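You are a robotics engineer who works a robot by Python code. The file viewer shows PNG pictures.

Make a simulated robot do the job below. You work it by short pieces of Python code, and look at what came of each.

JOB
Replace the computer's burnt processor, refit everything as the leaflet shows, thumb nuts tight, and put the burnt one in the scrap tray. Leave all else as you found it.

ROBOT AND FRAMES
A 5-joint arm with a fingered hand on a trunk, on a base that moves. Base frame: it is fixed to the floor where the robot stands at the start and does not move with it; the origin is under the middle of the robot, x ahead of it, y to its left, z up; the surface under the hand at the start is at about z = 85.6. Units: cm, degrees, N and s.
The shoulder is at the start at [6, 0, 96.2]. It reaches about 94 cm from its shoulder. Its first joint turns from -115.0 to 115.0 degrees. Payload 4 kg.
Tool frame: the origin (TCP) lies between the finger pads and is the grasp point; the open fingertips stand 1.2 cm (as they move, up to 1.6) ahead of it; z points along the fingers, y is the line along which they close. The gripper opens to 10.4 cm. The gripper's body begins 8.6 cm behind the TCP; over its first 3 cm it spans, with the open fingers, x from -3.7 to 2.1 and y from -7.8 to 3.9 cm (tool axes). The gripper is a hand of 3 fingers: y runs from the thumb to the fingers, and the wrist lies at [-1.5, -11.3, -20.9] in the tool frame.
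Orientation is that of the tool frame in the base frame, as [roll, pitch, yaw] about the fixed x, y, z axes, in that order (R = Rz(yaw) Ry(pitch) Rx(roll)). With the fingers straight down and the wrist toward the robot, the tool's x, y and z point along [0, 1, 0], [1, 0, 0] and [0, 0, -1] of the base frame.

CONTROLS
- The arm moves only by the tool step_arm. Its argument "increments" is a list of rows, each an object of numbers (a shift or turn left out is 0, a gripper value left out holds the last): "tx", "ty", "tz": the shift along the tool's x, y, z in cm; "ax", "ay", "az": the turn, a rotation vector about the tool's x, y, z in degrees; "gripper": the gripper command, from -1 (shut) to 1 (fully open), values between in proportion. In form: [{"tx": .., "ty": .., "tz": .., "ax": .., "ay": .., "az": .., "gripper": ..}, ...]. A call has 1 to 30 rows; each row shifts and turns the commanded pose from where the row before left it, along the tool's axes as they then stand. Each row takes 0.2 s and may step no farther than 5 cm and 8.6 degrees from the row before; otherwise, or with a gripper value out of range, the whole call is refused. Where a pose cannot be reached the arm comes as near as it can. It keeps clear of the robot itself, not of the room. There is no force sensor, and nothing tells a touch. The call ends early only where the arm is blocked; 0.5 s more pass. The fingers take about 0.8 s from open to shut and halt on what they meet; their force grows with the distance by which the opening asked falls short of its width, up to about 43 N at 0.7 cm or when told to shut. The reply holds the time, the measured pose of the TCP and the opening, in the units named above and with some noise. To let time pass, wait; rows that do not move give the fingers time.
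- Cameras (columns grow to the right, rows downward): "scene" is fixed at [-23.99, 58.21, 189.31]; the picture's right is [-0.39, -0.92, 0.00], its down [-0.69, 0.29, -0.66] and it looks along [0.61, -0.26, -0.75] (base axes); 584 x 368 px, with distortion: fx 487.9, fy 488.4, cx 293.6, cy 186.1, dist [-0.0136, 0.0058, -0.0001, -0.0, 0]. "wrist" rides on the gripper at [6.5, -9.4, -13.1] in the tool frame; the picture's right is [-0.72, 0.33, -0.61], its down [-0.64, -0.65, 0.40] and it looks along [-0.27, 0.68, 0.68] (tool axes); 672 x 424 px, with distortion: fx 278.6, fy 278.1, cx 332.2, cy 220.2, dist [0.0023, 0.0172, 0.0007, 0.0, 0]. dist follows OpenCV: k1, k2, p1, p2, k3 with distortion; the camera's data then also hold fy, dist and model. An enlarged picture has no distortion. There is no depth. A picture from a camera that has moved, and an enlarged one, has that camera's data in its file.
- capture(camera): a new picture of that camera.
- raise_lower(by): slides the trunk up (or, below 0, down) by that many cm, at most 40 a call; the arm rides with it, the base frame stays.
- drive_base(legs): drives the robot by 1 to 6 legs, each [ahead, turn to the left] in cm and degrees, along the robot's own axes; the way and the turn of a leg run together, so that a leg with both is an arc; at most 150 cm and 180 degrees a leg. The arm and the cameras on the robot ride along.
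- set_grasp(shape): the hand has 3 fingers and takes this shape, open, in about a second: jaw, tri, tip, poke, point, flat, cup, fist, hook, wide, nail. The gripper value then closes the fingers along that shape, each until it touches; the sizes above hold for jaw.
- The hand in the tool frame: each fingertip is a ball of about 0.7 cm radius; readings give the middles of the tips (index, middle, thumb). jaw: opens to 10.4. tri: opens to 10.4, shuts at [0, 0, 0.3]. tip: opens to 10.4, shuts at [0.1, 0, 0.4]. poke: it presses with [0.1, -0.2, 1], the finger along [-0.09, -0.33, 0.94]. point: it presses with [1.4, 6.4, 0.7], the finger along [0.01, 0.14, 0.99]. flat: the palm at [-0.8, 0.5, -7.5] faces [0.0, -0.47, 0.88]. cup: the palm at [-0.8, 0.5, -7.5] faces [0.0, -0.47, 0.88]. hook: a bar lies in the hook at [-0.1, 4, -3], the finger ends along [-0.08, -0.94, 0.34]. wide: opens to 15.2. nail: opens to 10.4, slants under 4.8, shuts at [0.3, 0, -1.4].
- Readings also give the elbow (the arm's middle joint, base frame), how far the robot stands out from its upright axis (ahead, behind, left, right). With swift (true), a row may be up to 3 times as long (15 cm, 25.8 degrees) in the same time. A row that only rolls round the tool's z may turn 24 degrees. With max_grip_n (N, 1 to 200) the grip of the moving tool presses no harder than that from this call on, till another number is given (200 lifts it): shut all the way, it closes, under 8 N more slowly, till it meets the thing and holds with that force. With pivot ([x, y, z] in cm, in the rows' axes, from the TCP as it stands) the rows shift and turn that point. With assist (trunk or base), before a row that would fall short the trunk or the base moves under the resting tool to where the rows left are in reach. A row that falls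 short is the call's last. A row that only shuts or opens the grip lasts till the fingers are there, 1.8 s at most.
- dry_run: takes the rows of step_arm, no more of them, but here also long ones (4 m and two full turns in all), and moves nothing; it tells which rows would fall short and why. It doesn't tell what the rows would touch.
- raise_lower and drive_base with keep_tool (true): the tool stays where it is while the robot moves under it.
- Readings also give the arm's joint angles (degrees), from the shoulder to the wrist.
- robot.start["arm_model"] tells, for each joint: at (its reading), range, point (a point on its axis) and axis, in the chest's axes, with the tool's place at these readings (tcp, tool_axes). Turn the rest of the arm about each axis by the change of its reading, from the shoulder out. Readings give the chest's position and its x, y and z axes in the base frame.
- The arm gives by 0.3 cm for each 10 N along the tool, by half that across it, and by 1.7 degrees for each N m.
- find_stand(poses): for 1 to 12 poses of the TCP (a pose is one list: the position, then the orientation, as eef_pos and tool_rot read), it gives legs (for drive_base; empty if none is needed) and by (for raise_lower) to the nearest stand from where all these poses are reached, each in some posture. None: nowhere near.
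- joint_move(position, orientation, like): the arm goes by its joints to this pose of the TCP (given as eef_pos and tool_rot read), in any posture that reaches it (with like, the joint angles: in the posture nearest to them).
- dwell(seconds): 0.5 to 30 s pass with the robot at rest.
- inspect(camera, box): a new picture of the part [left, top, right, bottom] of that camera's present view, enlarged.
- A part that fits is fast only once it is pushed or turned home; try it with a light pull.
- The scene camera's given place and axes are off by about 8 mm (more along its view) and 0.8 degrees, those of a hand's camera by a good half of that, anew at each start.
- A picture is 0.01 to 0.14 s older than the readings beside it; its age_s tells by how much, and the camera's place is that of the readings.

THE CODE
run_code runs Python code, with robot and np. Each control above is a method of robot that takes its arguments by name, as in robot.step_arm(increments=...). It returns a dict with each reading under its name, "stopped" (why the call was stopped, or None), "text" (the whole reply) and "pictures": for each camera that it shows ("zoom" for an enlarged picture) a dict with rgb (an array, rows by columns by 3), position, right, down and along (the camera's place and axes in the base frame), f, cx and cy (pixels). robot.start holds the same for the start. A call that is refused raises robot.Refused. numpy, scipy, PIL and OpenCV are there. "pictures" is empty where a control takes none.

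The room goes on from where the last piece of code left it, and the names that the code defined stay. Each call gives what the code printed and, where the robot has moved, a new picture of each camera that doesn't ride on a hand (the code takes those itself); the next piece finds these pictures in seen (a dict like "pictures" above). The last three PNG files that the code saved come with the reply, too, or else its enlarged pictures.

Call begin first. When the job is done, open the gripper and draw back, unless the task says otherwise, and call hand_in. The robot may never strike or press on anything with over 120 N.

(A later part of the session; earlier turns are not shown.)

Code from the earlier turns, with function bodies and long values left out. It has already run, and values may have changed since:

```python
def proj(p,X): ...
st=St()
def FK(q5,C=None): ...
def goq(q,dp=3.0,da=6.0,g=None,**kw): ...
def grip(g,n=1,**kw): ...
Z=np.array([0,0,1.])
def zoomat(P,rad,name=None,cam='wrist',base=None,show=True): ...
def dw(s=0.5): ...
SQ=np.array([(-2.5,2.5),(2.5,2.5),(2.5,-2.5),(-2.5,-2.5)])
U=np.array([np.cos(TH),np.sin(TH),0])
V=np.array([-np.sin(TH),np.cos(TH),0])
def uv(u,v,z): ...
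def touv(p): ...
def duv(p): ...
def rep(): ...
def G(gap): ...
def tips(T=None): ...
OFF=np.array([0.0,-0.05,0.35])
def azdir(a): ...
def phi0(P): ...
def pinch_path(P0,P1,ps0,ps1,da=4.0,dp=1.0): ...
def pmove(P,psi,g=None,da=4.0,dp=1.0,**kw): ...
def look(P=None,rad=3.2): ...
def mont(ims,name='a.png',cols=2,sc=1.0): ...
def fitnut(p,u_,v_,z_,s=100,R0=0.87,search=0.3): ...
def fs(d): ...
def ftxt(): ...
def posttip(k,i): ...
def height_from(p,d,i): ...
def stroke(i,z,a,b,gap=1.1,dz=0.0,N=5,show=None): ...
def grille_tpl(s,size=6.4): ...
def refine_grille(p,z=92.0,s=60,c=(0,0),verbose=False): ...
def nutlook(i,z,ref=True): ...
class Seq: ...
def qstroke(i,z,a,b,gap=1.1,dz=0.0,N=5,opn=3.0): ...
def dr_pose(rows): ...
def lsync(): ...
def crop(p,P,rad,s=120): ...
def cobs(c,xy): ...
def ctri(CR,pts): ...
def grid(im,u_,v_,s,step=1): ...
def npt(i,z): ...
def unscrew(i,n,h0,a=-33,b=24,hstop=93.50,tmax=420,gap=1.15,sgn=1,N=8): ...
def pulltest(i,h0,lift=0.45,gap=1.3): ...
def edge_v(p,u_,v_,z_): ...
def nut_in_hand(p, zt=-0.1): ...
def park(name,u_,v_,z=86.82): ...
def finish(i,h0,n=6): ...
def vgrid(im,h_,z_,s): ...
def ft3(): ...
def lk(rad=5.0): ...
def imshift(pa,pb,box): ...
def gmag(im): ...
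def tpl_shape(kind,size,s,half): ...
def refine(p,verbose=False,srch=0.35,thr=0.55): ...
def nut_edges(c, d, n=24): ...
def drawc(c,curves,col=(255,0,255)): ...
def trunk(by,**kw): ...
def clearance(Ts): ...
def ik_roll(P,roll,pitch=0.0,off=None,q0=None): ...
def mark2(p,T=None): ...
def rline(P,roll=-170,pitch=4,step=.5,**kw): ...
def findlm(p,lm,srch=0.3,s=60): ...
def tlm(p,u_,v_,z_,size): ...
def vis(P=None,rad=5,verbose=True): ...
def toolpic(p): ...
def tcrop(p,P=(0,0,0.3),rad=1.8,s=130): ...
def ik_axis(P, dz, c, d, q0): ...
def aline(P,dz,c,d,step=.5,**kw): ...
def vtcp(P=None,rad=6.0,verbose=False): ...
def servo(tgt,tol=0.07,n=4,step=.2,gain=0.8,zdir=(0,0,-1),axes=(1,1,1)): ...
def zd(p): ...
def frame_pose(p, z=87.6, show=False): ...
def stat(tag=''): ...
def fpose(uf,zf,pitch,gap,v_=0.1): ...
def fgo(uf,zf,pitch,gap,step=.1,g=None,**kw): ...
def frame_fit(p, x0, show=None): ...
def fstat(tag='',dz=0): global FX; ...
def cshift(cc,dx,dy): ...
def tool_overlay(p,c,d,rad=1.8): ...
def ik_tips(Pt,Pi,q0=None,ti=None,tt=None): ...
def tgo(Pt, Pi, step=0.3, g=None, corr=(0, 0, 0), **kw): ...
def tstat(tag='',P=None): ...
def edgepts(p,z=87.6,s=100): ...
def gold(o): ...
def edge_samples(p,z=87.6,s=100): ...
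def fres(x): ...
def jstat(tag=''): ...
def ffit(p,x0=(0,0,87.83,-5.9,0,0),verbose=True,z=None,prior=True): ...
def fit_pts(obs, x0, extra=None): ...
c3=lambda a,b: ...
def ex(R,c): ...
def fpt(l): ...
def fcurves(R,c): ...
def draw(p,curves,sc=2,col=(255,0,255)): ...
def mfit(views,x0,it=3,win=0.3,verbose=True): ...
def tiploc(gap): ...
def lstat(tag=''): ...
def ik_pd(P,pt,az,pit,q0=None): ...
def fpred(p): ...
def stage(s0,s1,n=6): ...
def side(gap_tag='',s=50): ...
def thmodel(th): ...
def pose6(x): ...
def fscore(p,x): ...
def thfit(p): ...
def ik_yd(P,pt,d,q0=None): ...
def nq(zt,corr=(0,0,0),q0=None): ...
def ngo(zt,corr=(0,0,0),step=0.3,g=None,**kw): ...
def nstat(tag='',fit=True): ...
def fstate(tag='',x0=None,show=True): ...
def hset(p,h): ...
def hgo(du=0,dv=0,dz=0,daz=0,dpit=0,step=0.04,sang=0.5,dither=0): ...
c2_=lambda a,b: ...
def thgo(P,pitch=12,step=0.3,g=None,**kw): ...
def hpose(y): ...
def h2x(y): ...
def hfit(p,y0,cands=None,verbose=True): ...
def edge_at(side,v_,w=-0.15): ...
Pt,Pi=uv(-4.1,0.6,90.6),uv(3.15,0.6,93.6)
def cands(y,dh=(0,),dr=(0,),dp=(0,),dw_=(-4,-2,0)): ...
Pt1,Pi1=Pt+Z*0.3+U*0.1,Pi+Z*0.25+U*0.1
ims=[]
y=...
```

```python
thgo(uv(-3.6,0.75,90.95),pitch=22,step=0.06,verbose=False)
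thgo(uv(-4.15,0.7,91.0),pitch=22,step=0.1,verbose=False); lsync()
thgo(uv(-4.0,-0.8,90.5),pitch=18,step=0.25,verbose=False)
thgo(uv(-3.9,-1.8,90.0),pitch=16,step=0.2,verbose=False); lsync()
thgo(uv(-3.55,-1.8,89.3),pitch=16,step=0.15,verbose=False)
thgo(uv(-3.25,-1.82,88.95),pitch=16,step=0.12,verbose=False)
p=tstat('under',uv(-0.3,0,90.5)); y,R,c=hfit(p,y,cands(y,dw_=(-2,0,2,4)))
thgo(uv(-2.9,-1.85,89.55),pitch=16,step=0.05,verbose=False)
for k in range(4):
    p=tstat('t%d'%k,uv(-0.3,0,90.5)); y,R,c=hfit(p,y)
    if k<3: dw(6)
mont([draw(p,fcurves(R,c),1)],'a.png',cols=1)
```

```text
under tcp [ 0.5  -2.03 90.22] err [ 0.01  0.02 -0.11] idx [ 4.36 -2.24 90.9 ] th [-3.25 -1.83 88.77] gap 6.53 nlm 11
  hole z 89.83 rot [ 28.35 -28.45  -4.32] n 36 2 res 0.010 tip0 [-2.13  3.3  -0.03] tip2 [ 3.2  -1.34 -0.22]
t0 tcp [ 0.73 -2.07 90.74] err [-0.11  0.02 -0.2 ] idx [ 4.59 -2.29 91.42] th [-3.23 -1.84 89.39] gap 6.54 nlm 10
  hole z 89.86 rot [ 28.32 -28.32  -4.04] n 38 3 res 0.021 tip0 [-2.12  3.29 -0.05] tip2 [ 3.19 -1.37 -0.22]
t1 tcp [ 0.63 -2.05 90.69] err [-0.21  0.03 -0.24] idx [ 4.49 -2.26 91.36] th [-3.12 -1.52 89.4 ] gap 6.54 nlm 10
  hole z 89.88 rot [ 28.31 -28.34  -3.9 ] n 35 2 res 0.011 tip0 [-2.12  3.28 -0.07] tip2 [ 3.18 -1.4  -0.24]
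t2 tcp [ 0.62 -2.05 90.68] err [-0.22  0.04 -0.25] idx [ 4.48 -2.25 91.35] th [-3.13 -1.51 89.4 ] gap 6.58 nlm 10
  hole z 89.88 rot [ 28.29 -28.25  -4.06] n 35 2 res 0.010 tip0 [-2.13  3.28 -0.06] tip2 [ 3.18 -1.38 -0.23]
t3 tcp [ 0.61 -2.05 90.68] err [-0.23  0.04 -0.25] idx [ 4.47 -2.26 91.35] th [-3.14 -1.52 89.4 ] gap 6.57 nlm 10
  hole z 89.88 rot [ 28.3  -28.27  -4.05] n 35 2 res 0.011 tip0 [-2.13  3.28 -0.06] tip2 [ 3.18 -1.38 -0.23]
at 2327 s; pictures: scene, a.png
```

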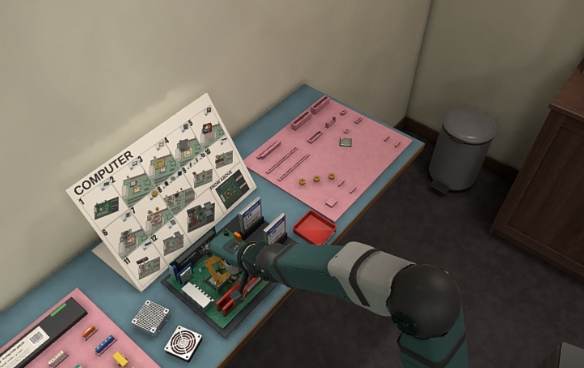

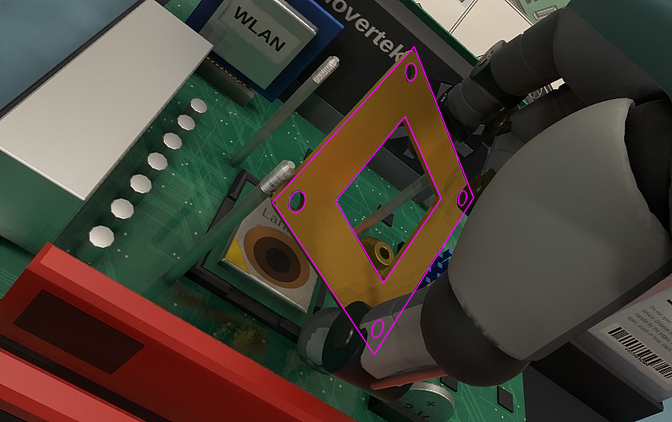

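```python
thgo(uv(-3.35,-1.8,89.1),pitch=16,step=0.06,verbose=False)
thgo(uv(-3.9,-1.8,90.0),pitch=16,step=0.12,verbose=False); lsync()
p=tstat('off',uv(-0.3,0,90.5)); y,R,c=hfit(p,y)
thgo(uv(-4.1,0.0,90.7),pitch=22,step=0.25,verbose=False)
thgo(uv(-4.0,1.15,90.85),pitch=25,step=0.2,verbose=False); lsync()
thgo(uv(-3.6,1.15,90.8),pitch=25,step=0.1,verbose=False)
p=tstat('under',uv(-0.3,0,90.5)); y,R,c=hfit(p,y); RF,cF=R,c; print(edge_at(-1,1.15))
ims=[]
for u_,z_ in ((-3.35,91.0),(-3.15,91.2),(-2.95,91.38)):
    thgo(uv(u_,1.1,z_),pitch=25,step=0.05,verbose=False)
    p=tstat(str(u_),uv(-0.3,0,90.5)); y,R,c=hfit(p,y,cands(y,dr=(0,2,4),dp=(-2,0,2),dw_=(-8,-6,-4,-2,0))); ims.append(draw(p,fcurves(R,c),1))
mont(ims[-2:],'a.png',cols=2)
```

```text
off tcp [-0.05 -2.02 91.23] err [ 0.02  0.   -0.1 ] idx [ 3.8  -2.23 91.91] th [-3.74 -1.65 89.81] gap 6.55 nlm 11
  hole z 89.85 rot [ 28.48 -28.41  -3.76] n 42 2 res 0.015 tip0 [-2.1   3.29 -0.07] tip2 [ 3.2  -1.4  -0.22]
under tcp [-0.15  1.3  92.71] err [-0.02  0.05 -0.04] idx [ 3.57  1.4  93.98] th [-3.65  1.15 90.76] gap 6.69 nlm 9
  hole z 89.82 rot [ 28.26 -28.61  -4.46] n 22 1 res 0.011 tip0 [-2.13  3.31 -0.01] tip2 [ 3.2  -1.32 -0.22]
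[-3.11  1.15 91.44]
-3.35 tcp [ 0.03  1.18 92.93] err [-0.1  -0.02 -0.03] idx [ 3.74  1.27 94.19] th [-3.56  1.09 90.93] gap 6.75 nlm 10
  hole z 89.82 rot [ 28.   -28.7   -4.71] n 23 1 res 0.009 tip0 [-2.15  3.31  0.01] tip2 [ 3.2  -1.31 -0.24]
-3.15 tcp [ 0.13  1.16 92.97] err [-0.2  -0.04 -0.18] idx [ 3.84  1.26 94.23] th [-3.46  1.08 90.97] gap 6.68 nlm 9
  hole z 89.82 rot [ 28.18 -28.74  -5.16] n 23 1 res 0.009 tip0 [-2.19  3.32  0.01] tip2 [ 3.19 -1.26 -0.25]
-2.95 tcp [ 0.35  1.2  92.97] err [-0.18 -0.01 -0.37] idx [ 4.07  1.29 94.22] th [-3.28  1.4  91.01] gap 6.55 nlm 9
  hole z 89.82 rot [ 28.26 -28.6   -5.98] n 21 1 res 0.009 tip0 [-2.28  3.32  0.02] tip2 [ 3.17 -1.19 -0.26]
at 2342 s; pictures: scene, a.png
```

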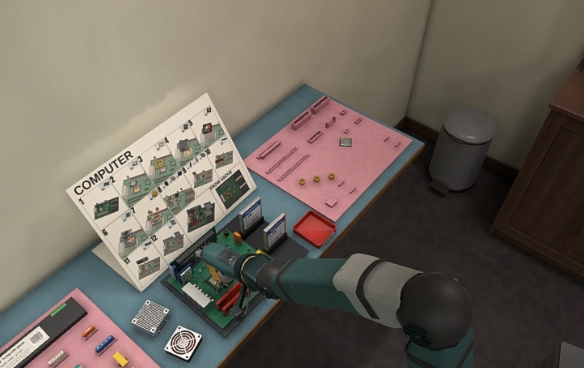

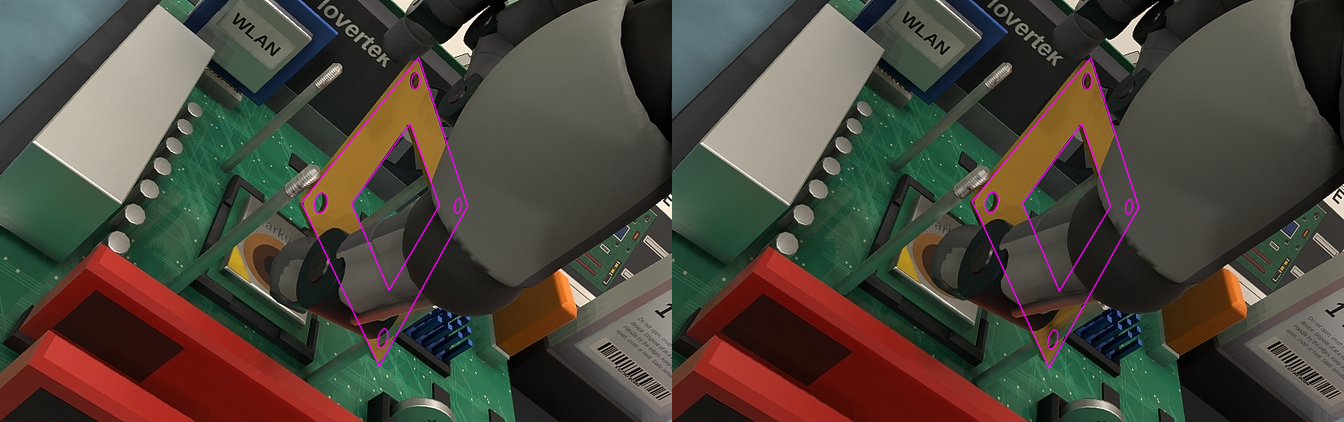

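```python
import inspect as _ins
print(robot.start['arm_model'])
print(tstat('now'))
print(np.round([touv(fpt(l)) for l in [(-3,-3,0),(-3,3,0),(3,3,0),(3,-3,0)]],2))
r=thgo(uv(-3.6,1.15,90.8),pitch=25,step=0.06)
r=thgo(uv(-4.0,1.15,90.95),pitch=25,step=0.08)
r=thgo(uv(-4.3,1.0,92.5),pitch=25,step=0.3)
print(tstat('off'))
p=lk(6.0)
```

```text
{'at': [0.72, -2.45, 0.0, 105.63, 0.0, 39.82, -0.59], 'range': [[-112.0, 112.0], [-18.0, 155.0], [0.0, 0.0], [2.0, 147.0], [0.0, 0.0], [-115.0, 115.0], [-172.0, 172.0]], 'point': [[6.0, -0.01, -9.99], [6.0, -0.01, 0.01], [5.56, 0.0, 10.18], [8.28, -0.04, 34.07], [20.18, -0.19, 35.12], [43.66, -0.48, 29.62], [47.87, -0.54, 24.03]], 'axis': [[0.0, 0.0001, -1.0], [0.0126, 0.9999, 0.0001], [0.0, 0.0, 0.0], [0.0126, 0.9999, 0.0001], [0.0, 0.0, 0.0], [0.0126, 0.9999, 0.0001], [0.6017, -0.0075, -0.7987]], 'slides': [False, False, False, False, False, False, False], 'tcp': [55.01, 0.85, 8.69], 'tool_axes': [[0.0043, 1.0, -0.0061], [1.0, -0.0043, -0.0001], [-0.0001, -0.0061, -1.0]]}
now tcp [ 0.35  1.2  92.97] err [-0.18 -0.   -0.36] idx [ 4.06  1.3  94.22] th [-3.28  1.41 91.02] gap 6.55 nlm 8
{'position': array([ 21.69,  50.75, 101.11]), 'right': array([ 0.38, -0.61,  0.69]), 'down': array([-0.07, -0.77, -0.64]), 'along': array([ 0.92,  0.19, -0.34]), 'f': 672.1, 'cx': 414.1, 'cy': -45.1, 'age_s': 0.048, 'rgb': array([[[102, 128, 133],
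        [102, 128, 132],
        [103, 129, 133],
        ...,
        [108, 107,  97],
        [112, 110,  99],
        [112, 110, 100]],

       [[101, 128, 134],
        [101, 127, 132],
        [102, 128, 133],
        ...,
        [108, 106,  96],
        [111, 109,  98],
        [112, 111, 100]],

       [[103, 131, 137],
        [103, 130, 135],
        [104, 130, 135],
        ...,
        [107, 104,  94],
        [109, 108,  97],
        [110, 109,  98]],

       ...,

       [[ 94,  28,  20],
        [ 93,  28,  20],
        [ 92,  28,  20],
        ...,
        [ 17,  18,  16],
        [ 18,  18,  16],
        [ 18,  18,  17]],

       [[ 94,  29,  20],
        [ 95,  29,  21],
        [ 94,  29,  21],
        ...,
        [ 17,  18,  16],
        [ 18,  18,  16],
        [ 18,  19,  17]],

       [[ 96,  29,  20],
        [ 96,  29,  21],
        [ 95,  29,  21],
        ...,
        [ 18,  19,  17],
        [ 18,  19,  17],
        [ 18,  18,  17]]], shape=(422, 672, 3), dtype=uint8), 'T': array([[-0.48,  0.8 ,  0.37, 37.74],
       [ 0.88,  0.44,  0.19, 51.59],
       [-0.01,  0.42, -0.91, 92.93],
       [ 0.  ,  0.  ,  0.  ,  1.  ]]), 'fixed': True, 'Tv': array([[-0.48,  0.8 ,  0.37, 37.7 ],
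       [ 0.88,  0.43,  0.19, 51.64],
       [-0.01,  0.42, -0.91, 92.97],
       [ 0.  ,  0.  ,  0.  ,  1.  ]]), 'nlm': 8}
[[-2.97 -2.9  89.42]
 [-3.25  2.38 92.25]
 [ 2.01  1.25 94.89]
 [ 2.29 -4.04 92.06]]
t 2345.8 uvz [-0.16  1.31 92.73] err [-0.04  0.05 -0.02] [ 0.17  0.1  -0.01] gap 6.39 q [ 14.    8.6 126.4 -16.9  -0.5]
t 2347.3 uvz [-0.59  1.32 92.89] err [-0.07  0.06 -0.01] [ 0.18  0.1  -0.03] gap 6.64 q [ 14.    7.9 126.9 -16.7  -0.5]
t 2348.7 uvz [-0.88  1.05 94.31] err [-0.06 -0.05 -0.14] [ 0.07  0.1  -0.1 ] gap 6.64 q [ 14.2   5.6 126.8 -14.2  -0.7]
off tcp [-0.92  1.08 94.32] err [-0.1  -0.02 -0.13] idx [ 2.79  1.17 95.58] th [-4.42  0.94 92.31] gap 6.64 nlm 10
{'position': array([ 20.6 ,  50.09, 102.44]), 'right': array([ 0.38, -0.61,  0.69]), 'down': array([-0.07, -0.77, -0.63]), 'along': array([ 0.92,  0.19, -0.34]), 'f': 720.4, 'cx': 445.7, 'cy': -53.5, 'age_s': 0.017, 'rgb': array([[[ 98, 125, 131],
        [ 98, 124, 130],
        [100, 126, 132],
        ...,
        [ 92,  92,  82],
        [ 92,  93,  82],
        [ 91,  93,  82]],

       [[ 95, 122, 127],
        [ 98, 125, 130],
        [100, 127, 131],
        ...,
        [ 92,  92,  83],
        [ 94,  95,  85],
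        [ 91,  92,  82]],

       [[101, 128, 132],
        [ 99, 126, 131],
        [100, 127, 132],
        ...,
        [ 93,  94,  84],
        [ 91,  92,  82],
        [ 92,  93,  83]],

       ...,

       [[ 32,  21,  16],
        [ 32,  21,  17],
        [ 31,  20,  16],
        ...,
        [ 14,  12,  11],
        [ 13,  12,  11],
        [ 12,  12,  10]],

       [[ 34,  22,  18],
        [ 33,  22,  18],
        [ 32,  21,  17],
        ...,
        [ 13,  11,  11],
        [ 14,  11,  11],
        [ 13,  12,  11]],

       [[ 34,  21,  18],
        [ 34,  22,  19],
        [ 32,  22,  17],
        ...,
        [ 15,  13,  12],
        [ 14,  12,  11],
        [ 14,  12,  10]]], shape=(422, 672, 3), dtype=uint8), 'T': array([[-0.47,  0.8 ,  0.37, 36.68],
       [ 0.88,  0.43,  0.19, 50.95],
       [-0.01,  0.42, -0.91, 94.31],
       [ 0.  ,  0.  ,  0.  ,  1.  ]]), 'fixed': True, 'Tv': array([[-0.47,  0.8 ,  0.37, 36.63],
       [ 0.88,  0.43,  0.19, 50.96],
       [-0.01,  0.42, -0.91, 94.32],
       [ 0.  ,  0.  ,  0.  ,  1.  ]]), 'nlm': 10}
at 2349 s; pictures: scene, 2691_zoom.png, 2695_zoom.png, 2696_zoom.png
```

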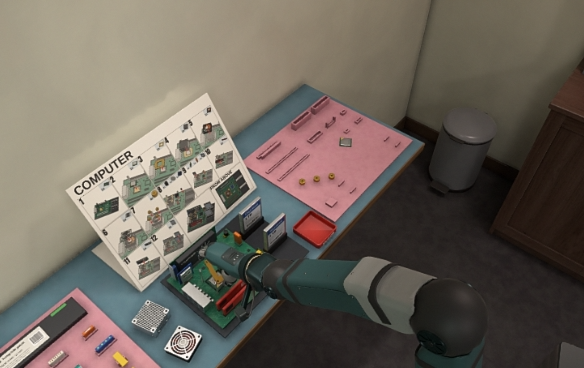

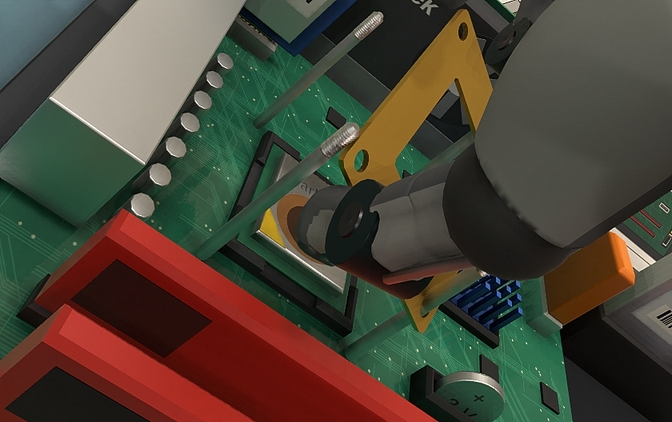

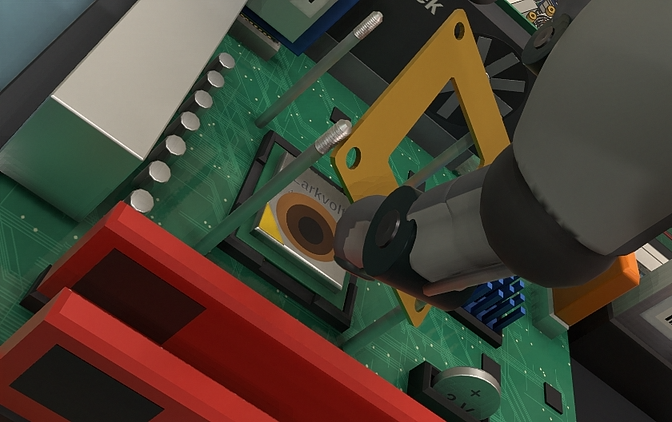

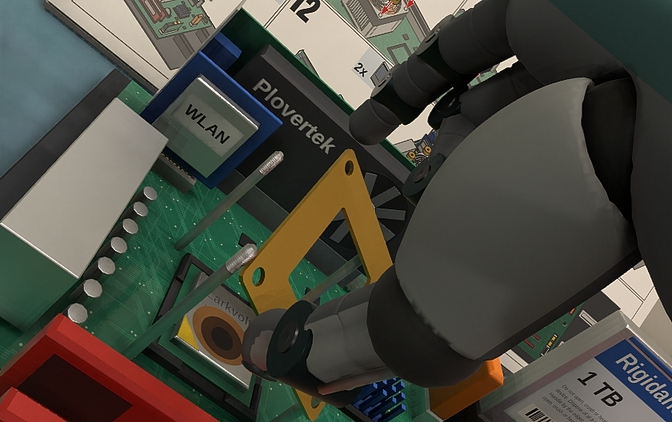

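```python
r=thgo(uv(-4.5,1.0,96.5),pitch=20,step=0.8)
r=thgo(uv(-4.5,-2.0,97),pitch=10,step=1.0)
p=tstat('view',uv(0,0,91))
y1=hfit(p,y,cands(y,dw_=(0,2,4)))
print(y1)
print(np.round([touv(fpt(l)) for l in [(-3,-3,0),(-3,3,0),(3,3,0),(3,-3,0)]],2))
im=draw(p,fcurves(RF,cF),sc=2)
mont([im],'a.png',cols=1)
```

```text
t 2350.1 uvz [-0.96  1.37 98.09] err [-0.1   0.28 -0.05] [0.04 0.1  0.03] gap 6.64 q [ 14.2   2.7 120.3   0.1  -0.5]
t 2351.3 uvz [-0.75 -2.02 97.77] err [-0.11  0.2  -0.22] [0.05 0.08 0.15] gap 6.64 q [ 17.6   5.7 112.1  15.3   0.9]
view tcp [-0.73 -2.09 97.8 ] err [-0.09  0.13 -0.18] idx [ 3.18 -2.3  98.06] th [-4.62 -1.91 96.75] gap 6.64 nlm 10
  hole z 89.87 rot [ 28.57 -28.41  -5.17] n 49 2 res 0.011 tip0 [-2.23  3.29 -0.06] tip2 [ 3.16 -1.27 -0.26]
(array([ 89.87,  28.57, -28.41,  -5.17]), array([[ 0.97,  0.01, -0.23],
       [-0.15,  0.78, -0.61],
       [ 0.17,  0.62,  0.76]]), array([37.93, 49.44, 92.21]))
[[-2.97 -2.9  89.42]
 [-3.25  2.38 92.25]
 [ 2.01  1.25 94.89]
 [ 2.29 -4.04 92.06]]
at 2351 s; pictures: scene, a.png
```

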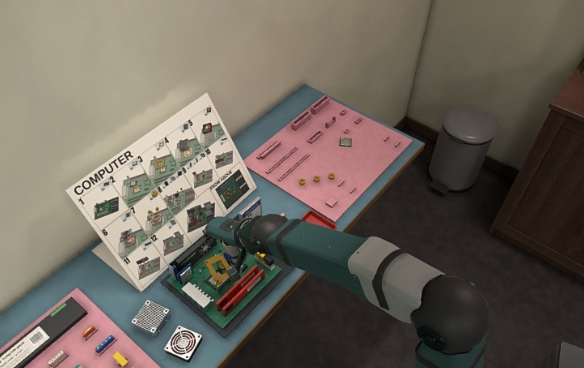

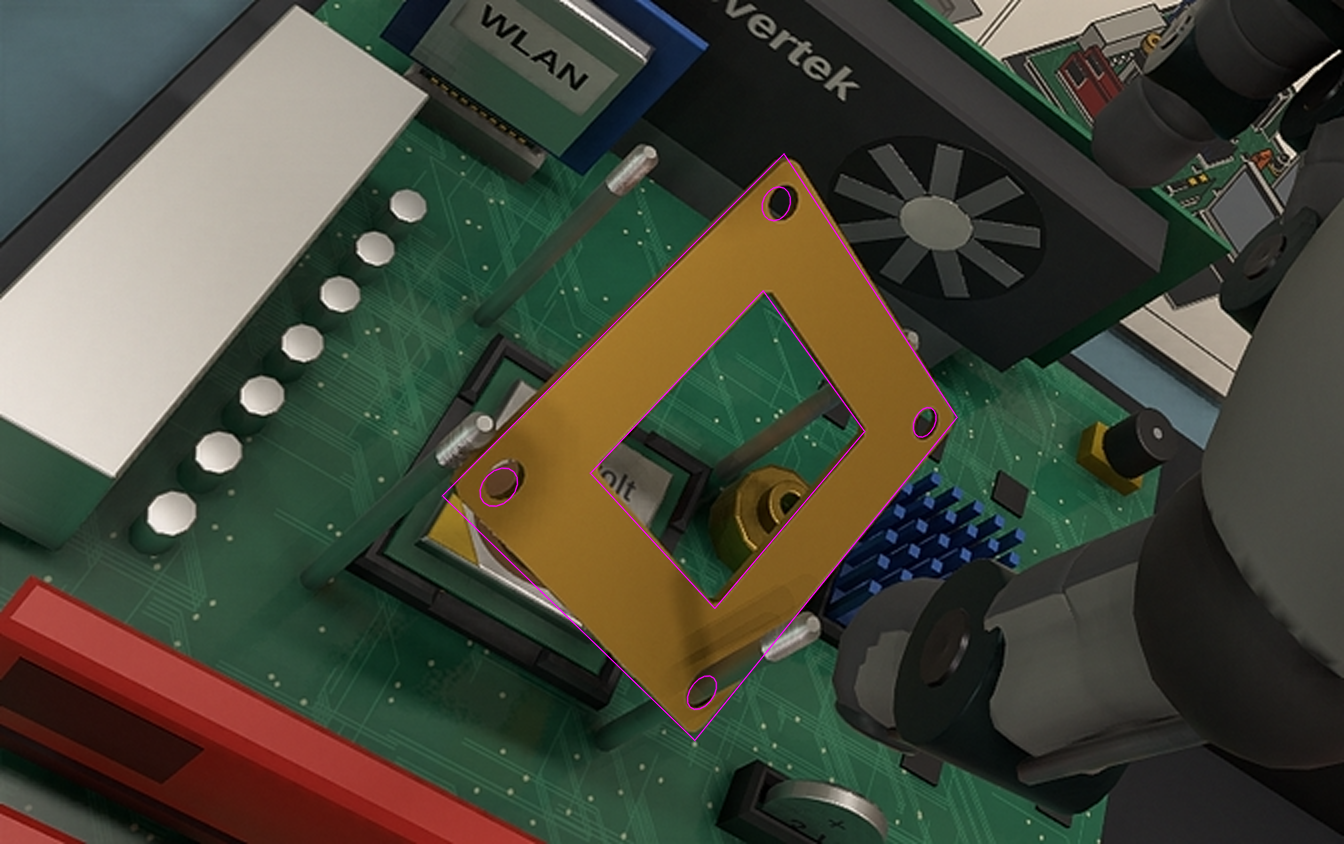

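```python
y,RF,cF=y1
print(st.q, st.r.keys() if hasattr(st.r,'keys') else '')
print(FK(st.q).round(3)); print(st.T.round(3)); print(st.Tc.round(3))
print(OFF, U, V)
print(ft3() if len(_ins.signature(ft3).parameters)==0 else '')
try: print(tiploc())
except Exception as e: print(e)
print({k:st.r[k] for k in st.r if k not in('pictures','text')})
```

```text
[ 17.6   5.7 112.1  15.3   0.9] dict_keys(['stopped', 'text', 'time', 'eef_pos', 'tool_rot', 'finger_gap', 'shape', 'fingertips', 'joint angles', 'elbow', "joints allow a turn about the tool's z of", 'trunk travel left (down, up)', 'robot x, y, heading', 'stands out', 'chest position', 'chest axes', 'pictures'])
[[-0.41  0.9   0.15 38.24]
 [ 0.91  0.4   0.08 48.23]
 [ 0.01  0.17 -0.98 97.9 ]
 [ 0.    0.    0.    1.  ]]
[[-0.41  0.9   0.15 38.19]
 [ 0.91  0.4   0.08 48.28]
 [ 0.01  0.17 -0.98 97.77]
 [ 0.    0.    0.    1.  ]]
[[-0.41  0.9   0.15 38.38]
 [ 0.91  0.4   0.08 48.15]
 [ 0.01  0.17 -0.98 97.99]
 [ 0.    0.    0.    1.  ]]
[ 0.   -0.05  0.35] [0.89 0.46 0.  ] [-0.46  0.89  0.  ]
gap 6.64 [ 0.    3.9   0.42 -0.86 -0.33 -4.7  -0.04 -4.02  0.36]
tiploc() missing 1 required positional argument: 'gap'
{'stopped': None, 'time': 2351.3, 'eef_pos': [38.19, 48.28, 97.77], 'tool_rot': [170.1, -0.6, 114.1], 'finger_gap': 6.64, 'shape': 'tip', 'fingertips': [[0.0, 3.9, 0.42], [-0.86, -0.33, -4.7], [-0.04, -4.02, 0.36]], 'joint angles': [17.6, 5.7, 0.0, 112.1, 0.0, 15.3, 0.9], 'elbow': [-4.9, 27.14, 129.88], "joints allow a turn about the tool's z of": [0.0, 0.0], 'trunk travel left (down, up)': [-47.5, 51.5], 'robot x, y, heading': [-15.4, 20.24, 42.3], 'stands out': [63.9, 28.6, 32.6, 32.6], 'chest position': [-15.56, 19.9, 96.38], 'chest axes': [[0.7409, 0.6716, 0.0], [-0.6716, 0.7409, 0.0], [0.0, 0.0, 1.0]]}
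at 2351 s; pictures: none, as the robot has not moved
```

```python
from scipy.optimize import least_squares
AT=np.array([0,0.6017,0.7987])
IX=np.array([0.0,3.9,0.42]); THB=np.array([-0.04,-4.02,0.36])
def ik_rp(P,pt,roll,apit,q0=None):
    q0=np.array(st.q if q0 is None else q0,float)
    def res(x):
        T=FK(np.r_[x,roll]); a=T[:3,:3]@AT
        rad=T[:3,3]-np.array(st.r['chest position']); rad[2]=0; rad/=np.linalg.norm(rad)
        return np.r_[T[:3,:3]@pt+T[:3,3]-P, (np.degrees(np.arctan2(a@rad,-a[2]))-apit)*0.3]
    s=least_squares(res,q0[:4]); assert s.cost<1e-4,s.cost
    return np.r_[s.x,roll]
def hp(T,l): return touv(T[:3,:3]@np.array(l,float)+T[:3,3])
for roll in (90,-90):
    q=ik_rp(uv(-3.2,-3.2,88.9),IX,roll,26); T=FK(q)
    print(roll,q.round(1),'th',hp(T,THB).round(2),'DIP',hp(T,(0,4.76,-1.7)).round(2),'PIP',hp(T,(0,5.0,-4.4)).round(2),'mid',hp(T,(-1,2.5,-3.1)).round(2),hp(T,(-1,-0.3,-3.1)).round(2),'cam',hp(T,(6.5,-9.4,-13.1)).round(1),'body',hp(T,(-3.7,3.9,-8.6)).round(1),hp(T,(-3.7,-7.8,-8.6)).round(1))
```

```text
90 [ 17.9   8.4 117.2  28.3  90. ] th [-5.04  3.19 93.21] DIP [-3.81 -5.13 89.96] PIP [-4.79 -6.91 91.76] mid [-5.75 -4.08 91.74] [-6.38 -1.81 93.25] cam [ -5.5  -0.6 108.6] body [-10.   -8.3  93.7] [-12.6   1.2 100.1]
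-90 [ 16.5  11.5 110.7  31.7 -90. ] th [-5.43 -9.44 93.24] DIP [-3.67 -1.23 89.96] PIP [-4.51  0.61 91.76] mid [-3.88 -2.18 92.62] [-4.67 -4.4  94.14] cam [-17.3  -5.3 102.9] body [-2.9  2.2 97. ] [ -6.2  -7.  103.3]
at 2351 s; pictures: none, as the robot has not moved
```

```python
def igo(P,roll=90,apit=26,step=0.5,g=None,pt=None,**kw):
    q=ik_rp(P,IX if pt is None else pt,roll,apit)
    return goq(q,dp=step,da=6.0,g=g,**kw)
def istat(tag='',P=None,fit=True,show=True):
    global y,RF,cF
    p=tstat(tag,uv(0,0,91) if P is None else P)
    if fit:
        y,RF,cF=hfit(p,y,cands(y,dh=(0,0.15),dw_=(-2,0,2)))
    if show:
        mont([draw(p,fcurves(RF,cF),sc=2)],'a.png',cols=1)
    return p
r=thgo(uv(-4.5,-2.0,101),pitch=5,step=1.5)
r=igo(uv(0,-4,101),step=2.0)
r=igo(uv(0.5,-5,95),step=1.2)
p=istat('hover')
```

```text
t 2352.3 uvz [ -0.73  -2.12 101.61] err [-0.17  0.08 -0.04] [ 0.15 -0.01 -0.15] gap 6.64 q [ 17.6   5.8 103.6  28.5   0.7]
t 2356.0 uvz [ -1.04  -1.16 103.31] err [-0.04 -0.09 -0.1 ] [-0.18  0.    0.13] gap 6.64 q [18.8  6.8 98.5 48.6 89.8]
t 2357.7 uvz [-0.61 -2.01 97.44] err [-0.16  0.05  0.03] [-0.   -0.01  0.1 ] gap 6.64 q [ 19.6   9.9 104.5  39.5  89.9]
hover tcp [-0.58 -2.07 97.39] err [-0.12 -0.02 -0.02] idx [ 0.38 -5.02 94.98] th [-1.29  1.42 99.28] gap 6.64 nlm 9
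  hole z 89.16 rot [ 24.74 -26.98  -6.33] n 39 2 res 0.010 tip0 [-1.99  3.58  0.92] tip2 [ 3.45 -0.91  0.5 ]
at 2358 s; pictures: scene, a.png
```

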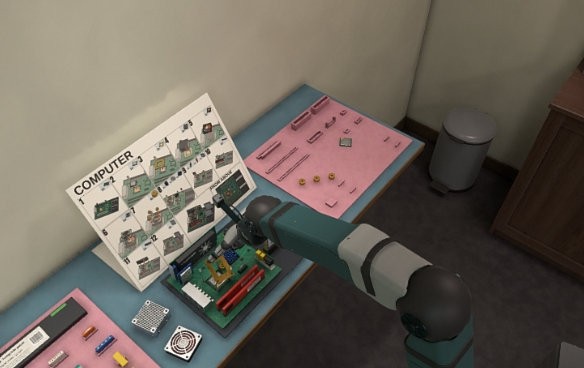

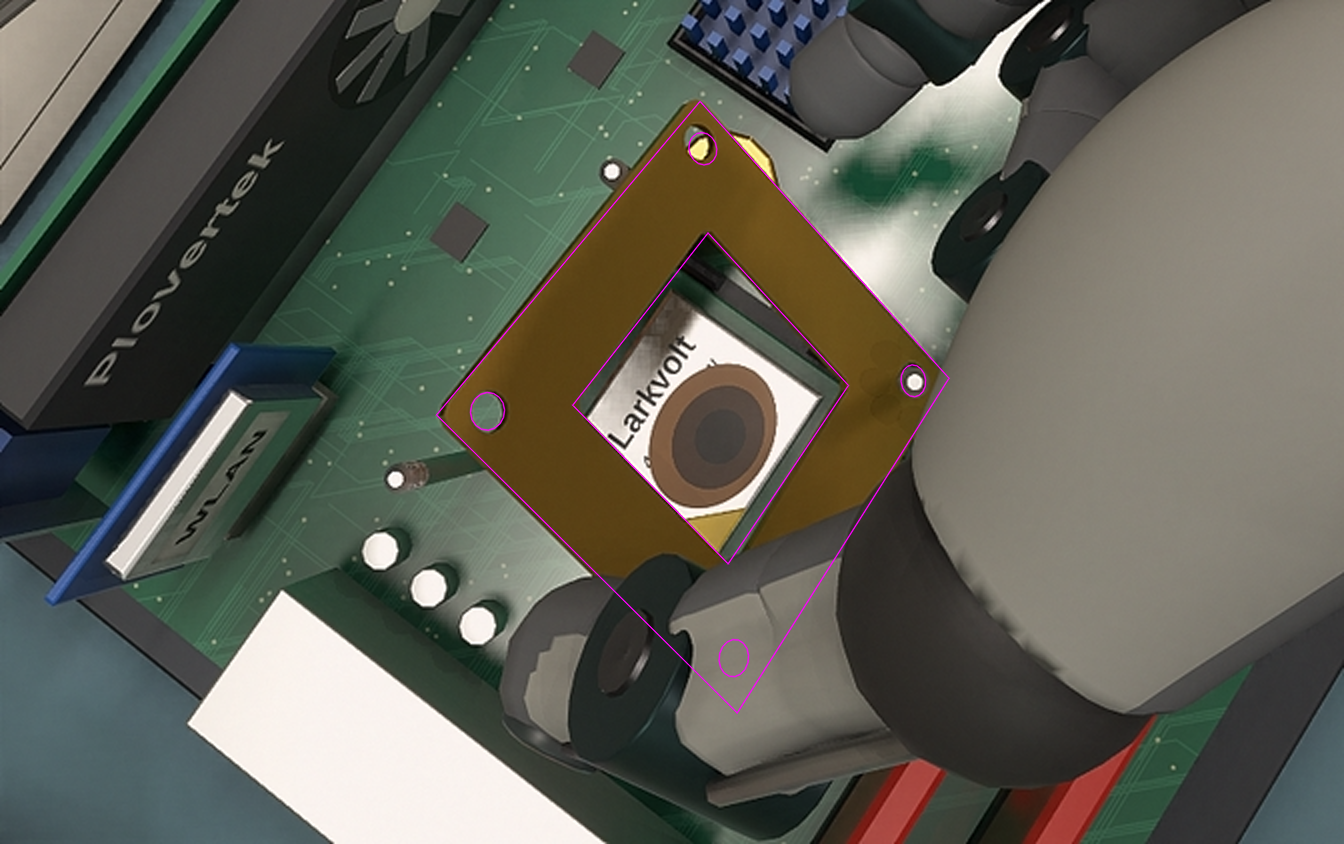

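```python
y,RF,cF=y1
ps0=zoomat(uv(0,0,91.5),6.0,cam='scene',show=False)
print(ps0['rgb'].shape, ps0['f'])
pw=zoomat(uv(0,-2.5,91),3.5,show=False)
mont([draw(ps0,fcurves(RF,cF),sc=2)],'a.png',cols=1)
mont([draw(pw,fcurves(RF,cF),sc=2)],'b.png',cols=1)
```

```text
(372, 584, 3) 3426.1
at 2358 s; pictures: a.png, b.png
```

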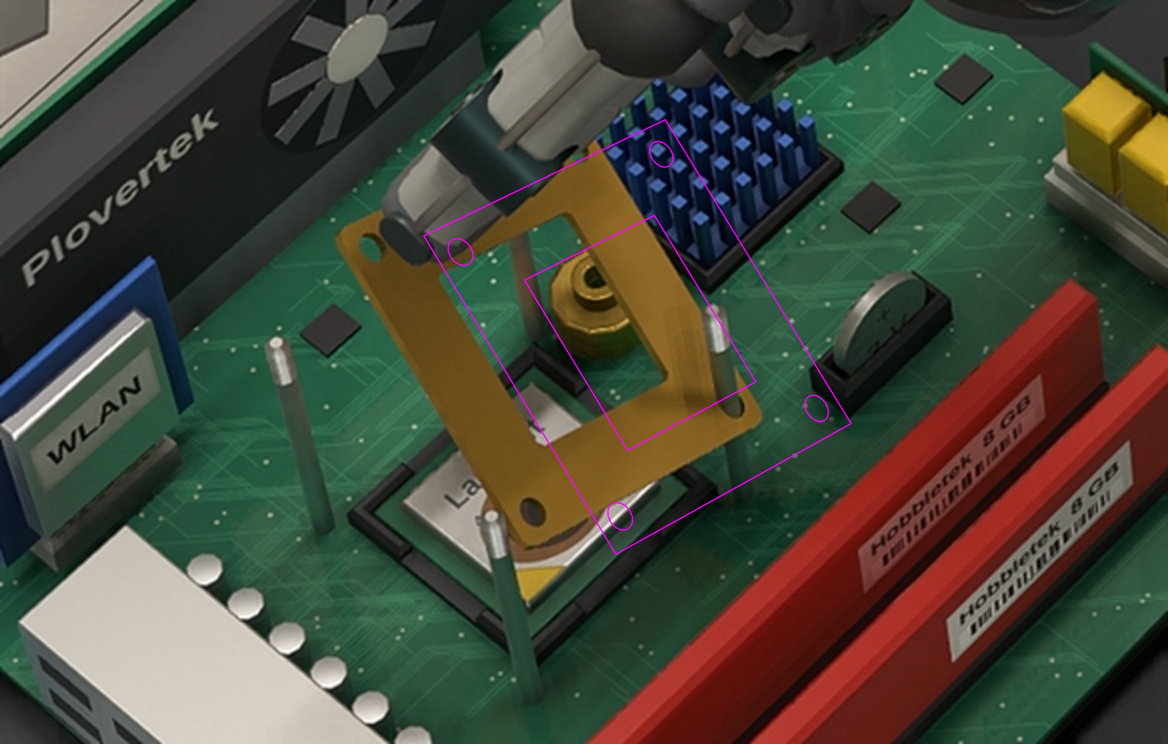

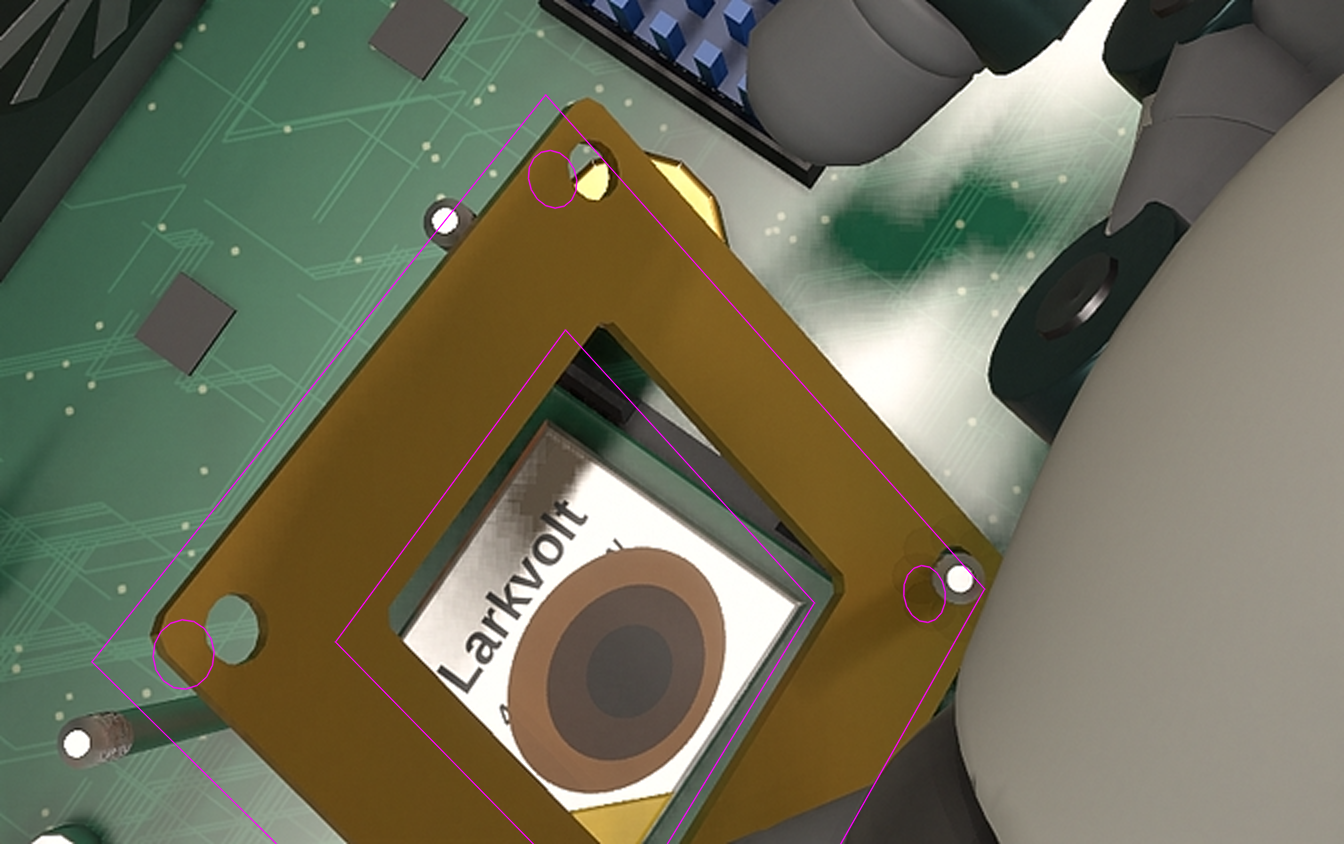

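```python
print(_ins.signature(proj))
def post(i,z=92.77): return uv(SQ[i][0],SQ[i][1],z)
print(SQ)
obs={0:(491/2,517/2),1:(277/2,343/2),3:(715/2,312/2)}
d=[np.array(obs[i])-np.array(proj(ps0,post(i))).ravel()[:2] for i in obs]; print(np.round(d,1))
SD=np.mean(d,0)/ps0['f']
def sview(P=None,rad=6.0):
    p=dict(zoomat(uv(0,0,91.5) if P is None else P,rad,cam='scene',show=False))
    p['cx']=p['cx']+SD[0]*p['f']; p['cy']=p['cy']+SD[1]*p['f']
    return p
ps=sview()
ys=hfit(ps,y,cands(y,dw_=(-1,0,1)))
E=fpt((1.8,-3,-0.075)); e1=RF@np.array([1,0,0.]); print(touv(E), e1)
mont([draw(ps,fcurves(ys[1],ys[2]),sc=2)],'a.png',cols=1)
```

```text
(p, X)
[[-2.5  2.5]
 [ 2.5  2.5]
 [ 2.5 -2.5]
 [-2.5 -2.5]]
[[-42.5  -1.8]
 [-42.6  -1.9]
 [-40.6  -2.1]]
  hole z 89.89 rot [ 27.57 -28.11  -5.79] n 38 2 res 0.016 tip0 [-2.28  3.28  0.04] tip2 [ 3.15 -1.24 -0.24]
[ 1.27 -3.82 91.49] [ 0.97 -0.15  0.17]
at 2358 s; pictures: a.png
```

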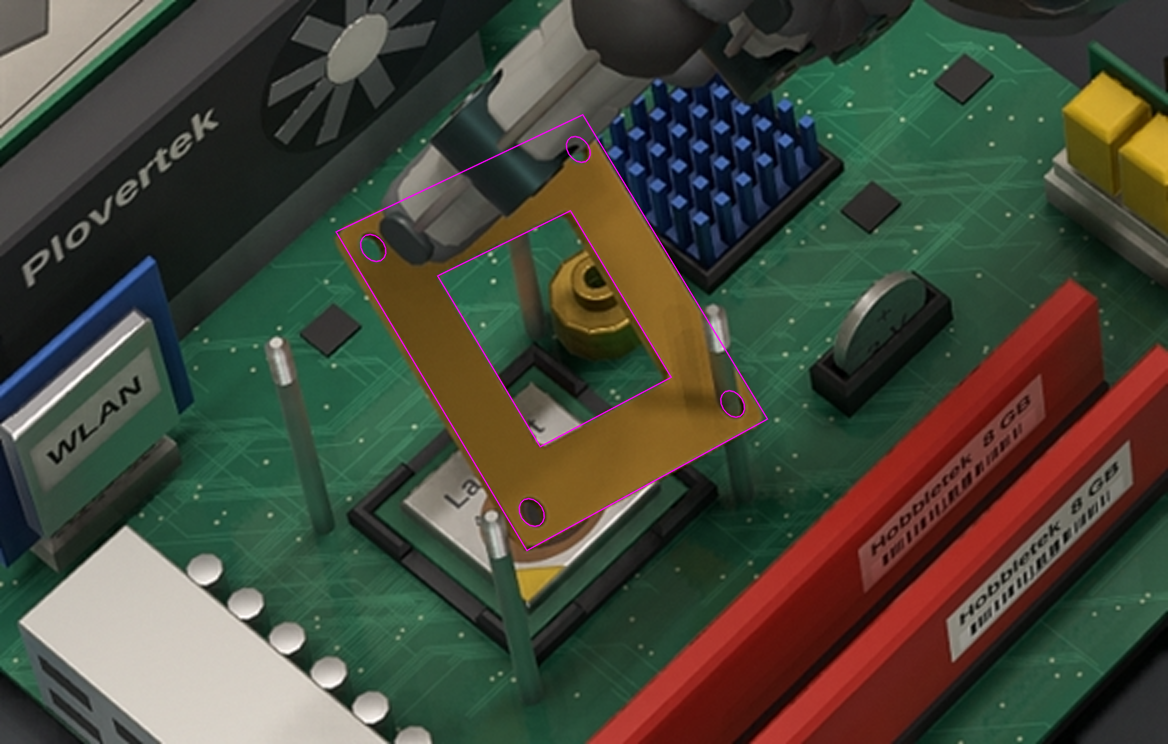

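```python
def sfit(show=False):
    global y,RF,cF
    ps=sview()
    y,RF,cF=hfit(ps,y,cands(y,dh=(0,0.15),dw_=(-1.5,0,1.5)))
    if show: mont([draw(ps,fcurves(RF,cF),sc=2)],'s.png',cols=1)
    return ps
r=igo(uv(1.15,-5.1,91.5),step=0.8)
p=tstat('a',uv(0,0,91)); sfit()
for v_ in (-4.6,-4.35,-4.2):
    r=igo(uv(1.2,v_,91.5),step=0.1)
    p=tstat('b',uv(0,0,91)); sfit(show=True)
mont([draw(p,fcurves(RF,cF),sc=2)],'a.png',cols=1)
```

```text
t 2359.2 uvz [ 0.17 -2.15 93.91] err [-0.03  0.    0.  ] [-0.08  0.1   0.11] gap 6.64 q [ 19.7  13.2 106.2  34.6  89.8]
a tcp [ 0.16 -2.23 93.83] err [-0.04 -0.08 -0.08] idx [ 1.12 -5.18 91.42] th [-0.55  1.26 95.72] gap 6.64 nlm 12
  hole z 89.89 rot [ 27.53 -28.11  -5.91] n 38 2 res 0.021 tip0 [-2.29  3.28  0.04] tip2 [ 3.14 -1.23 -0.24]
t 2360.6 uvz [ 0.3  -1.62 93.77] err [ 0.07  0.04 -0.14] [-0.08  0.09  0.2 ] gap 6.64 q [ 19.2  13.2 106.1  34.6  89.8]
b tcp [ 0.21 -1.7  93.88] err [-0.02 -0.04 -0.03] idx [ 1.19 -4.64 91.48] th [-0.53  1.79 95.78] gap 6.64 nlm 11
  hole z 89.89 rot [ 27.54 -28.14  -5.86] n 37 2 res 0.020 tip0 [-2.29  3.28  0.04] tip2 [ 3.14 -1.23 -0.25]
t 2361.4 uvz [ 0.1  -1.35 93.79] err [-0.11  0.07 -0.12] [-0.   -0.01 -0.21] gap 6.71 q [ 19.   13.2 106.4  34.4  90. ]
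b tcp [ 0.17 -1.49 93.75] err [-0.04 -0.08 -0.16] idx [ 1.15 -4.43 91.34] th [-0.58  1.99 95.65] gap 6.71 nlm 10
  hole z 89.88 rot [ 27.45 -28.    -5.6 ] n 36 2 res 0.021 tip0 [-2.26  3.29  0.05] tip2 [ 3.15 -1.25 -0.22]
t 2362.1 uvz [ 0.14 -1.18 93.89] err [-0.06  0.09 -0.02] [ 0.09 -0.02 -0.32] gap 6.73 q [ 18.8  13.2 106.4  34.4  90.2]
b tcp [ 0.17 -1.35 93.75] err [-0.04 -0.08 -0.15] idx [ 1.18 -4.4  91.26] th [-0.58  2.13 95.66] gap 6.73 nlm 10
  hole z 89.89 rot [ 27.35 -28.21  -5.47] n 35 2 res 0.020 tip0 [-2.25  3.28  0.05] tip2 [ 3.15 -1.27 -0.24]
at 2362 s; pictures: scene, s.png, a.png
```

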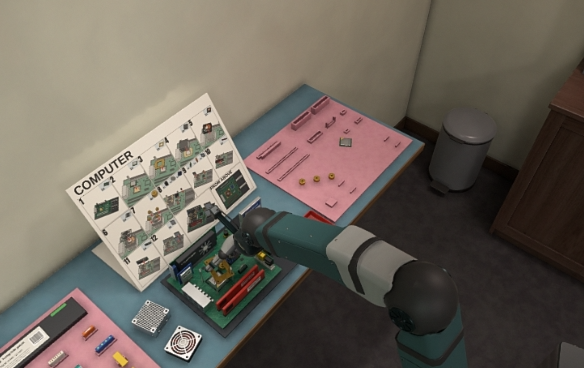

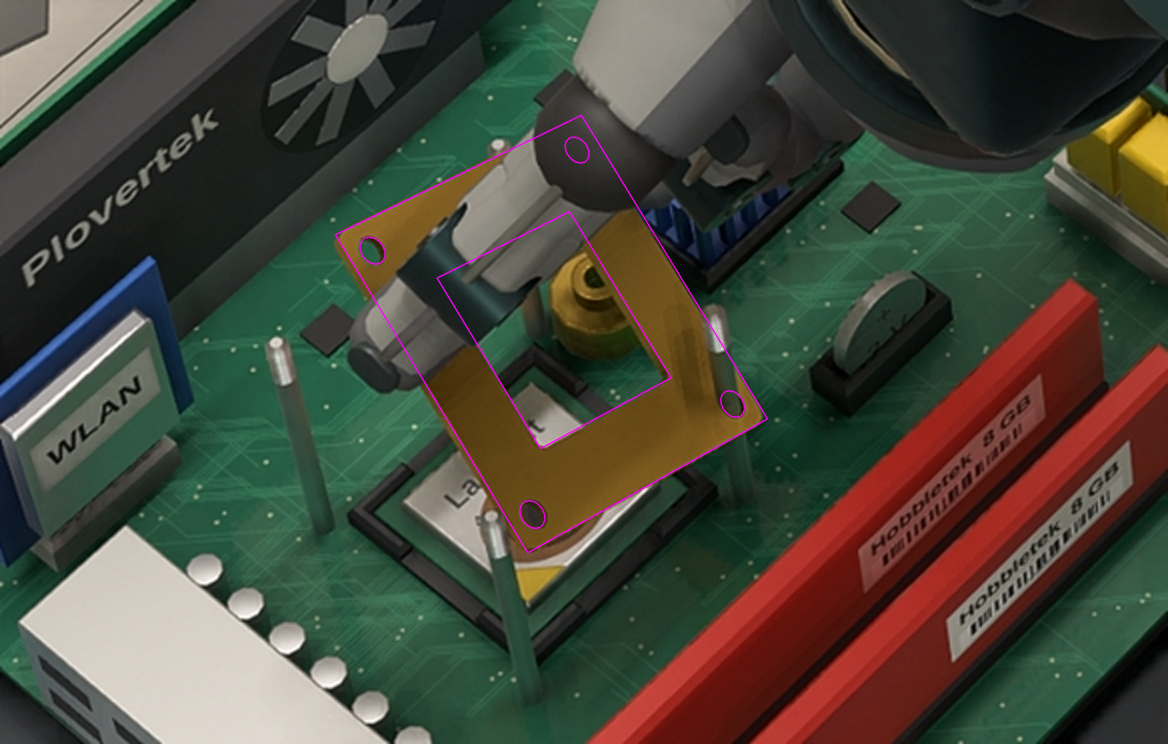

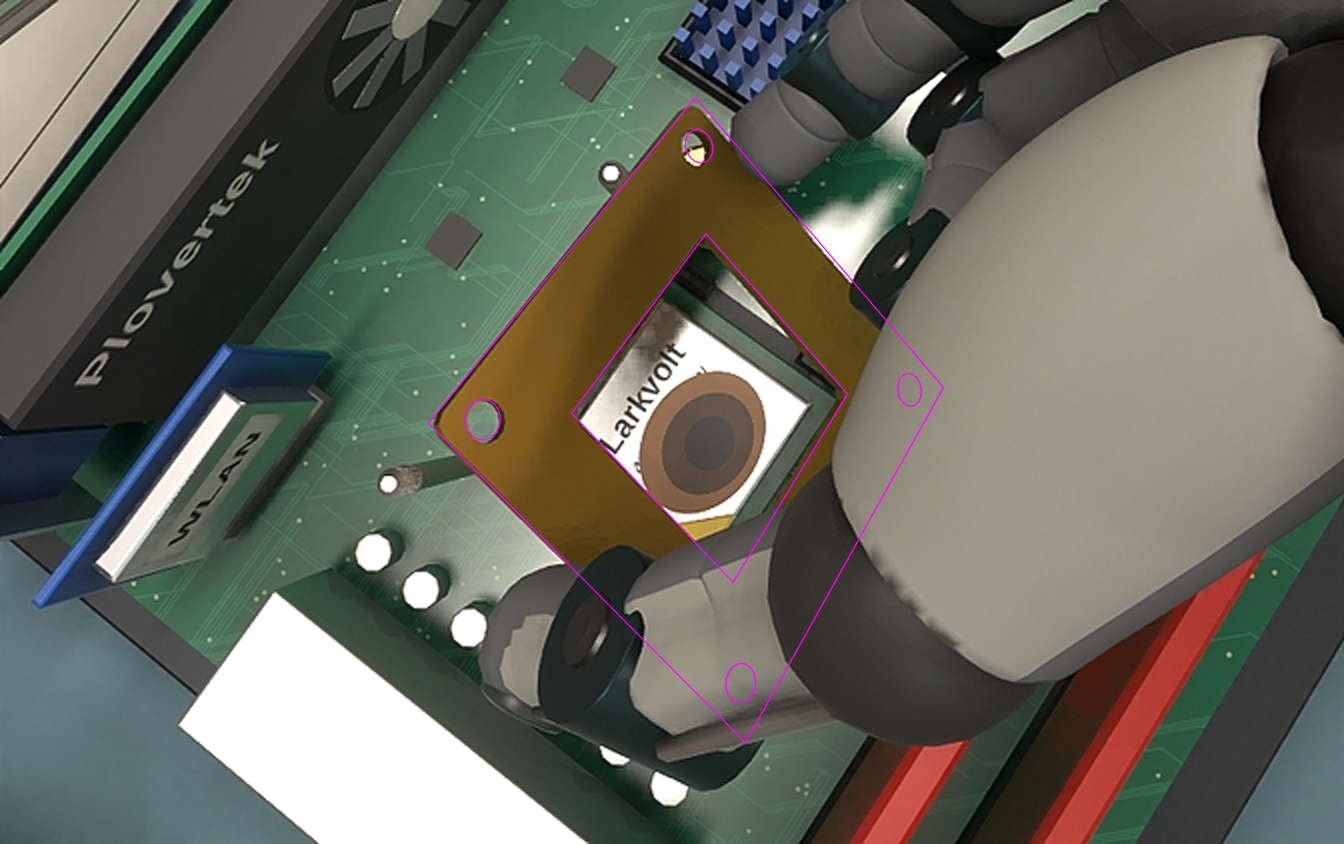

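```python
r=igo(uv(1.25,-4.2,91.7),step=0.1,max_grip_n=200)
p=tstat('b',uv(0,0,91)); sfit()
for v_ in (-4.0,-3.85,-3.7):
    r=igo(uv(1.3,v_,91.72),step=0.08)
    p=tstat('b',uv(0,0,91)); sfit(show=True)
    if y[3]>-2.2: break
mont([draw(p,fcurves(RF,cF),sc=2)],'a.png',cols=1)
```

```text
t 2363.2 uvz [ 0.21 -1.27 94.05] err [-0.05  0.   -0.06] [ 0.08 -0.02 -0.33] gap 6.39 q [ 18.8  13.2 106.   34.8  90.2]
b tcp [ 0.22 -1.39 93.96] err [-0.03 -0.12 -0.15] idx [ 1.25 -4.31 91.53] th [-0.52  2.09 95.86] gap 6.39 nlm 10
  hole z 89.88 rot [ 27.37 -27.85  -4.79] n 35 2 res 0.020 tip0 [-2.19  3.28  0.05] tip2 [ 3.17 -1.32 -0.19]
t 2364.0 uvz [ 0.21 -1.16 93.89] err [-0.08 -0.08 -0.24] [-0.1  -0.01 -0.22] gap 6.49 q [ 18.6  13.1 106.   34.8  89.9]
b tcp [ 0.22 -1.17 93.99] err [-0.07 -0.09 -0.14] idx [ 1.17 -4.03 91.62] th [-0.55  2.31 95.88] gap 6.49 nlm 10
  hole z 89.83 rot [ 27.25 -27.3   -1.09] n 37 1 res 0.011 tip0 [-1.83  3.28  0.03] tip2 [ 3.25 -1.63 -0.02]
at 2364 s; pictures: scene, s.png, a.png
```

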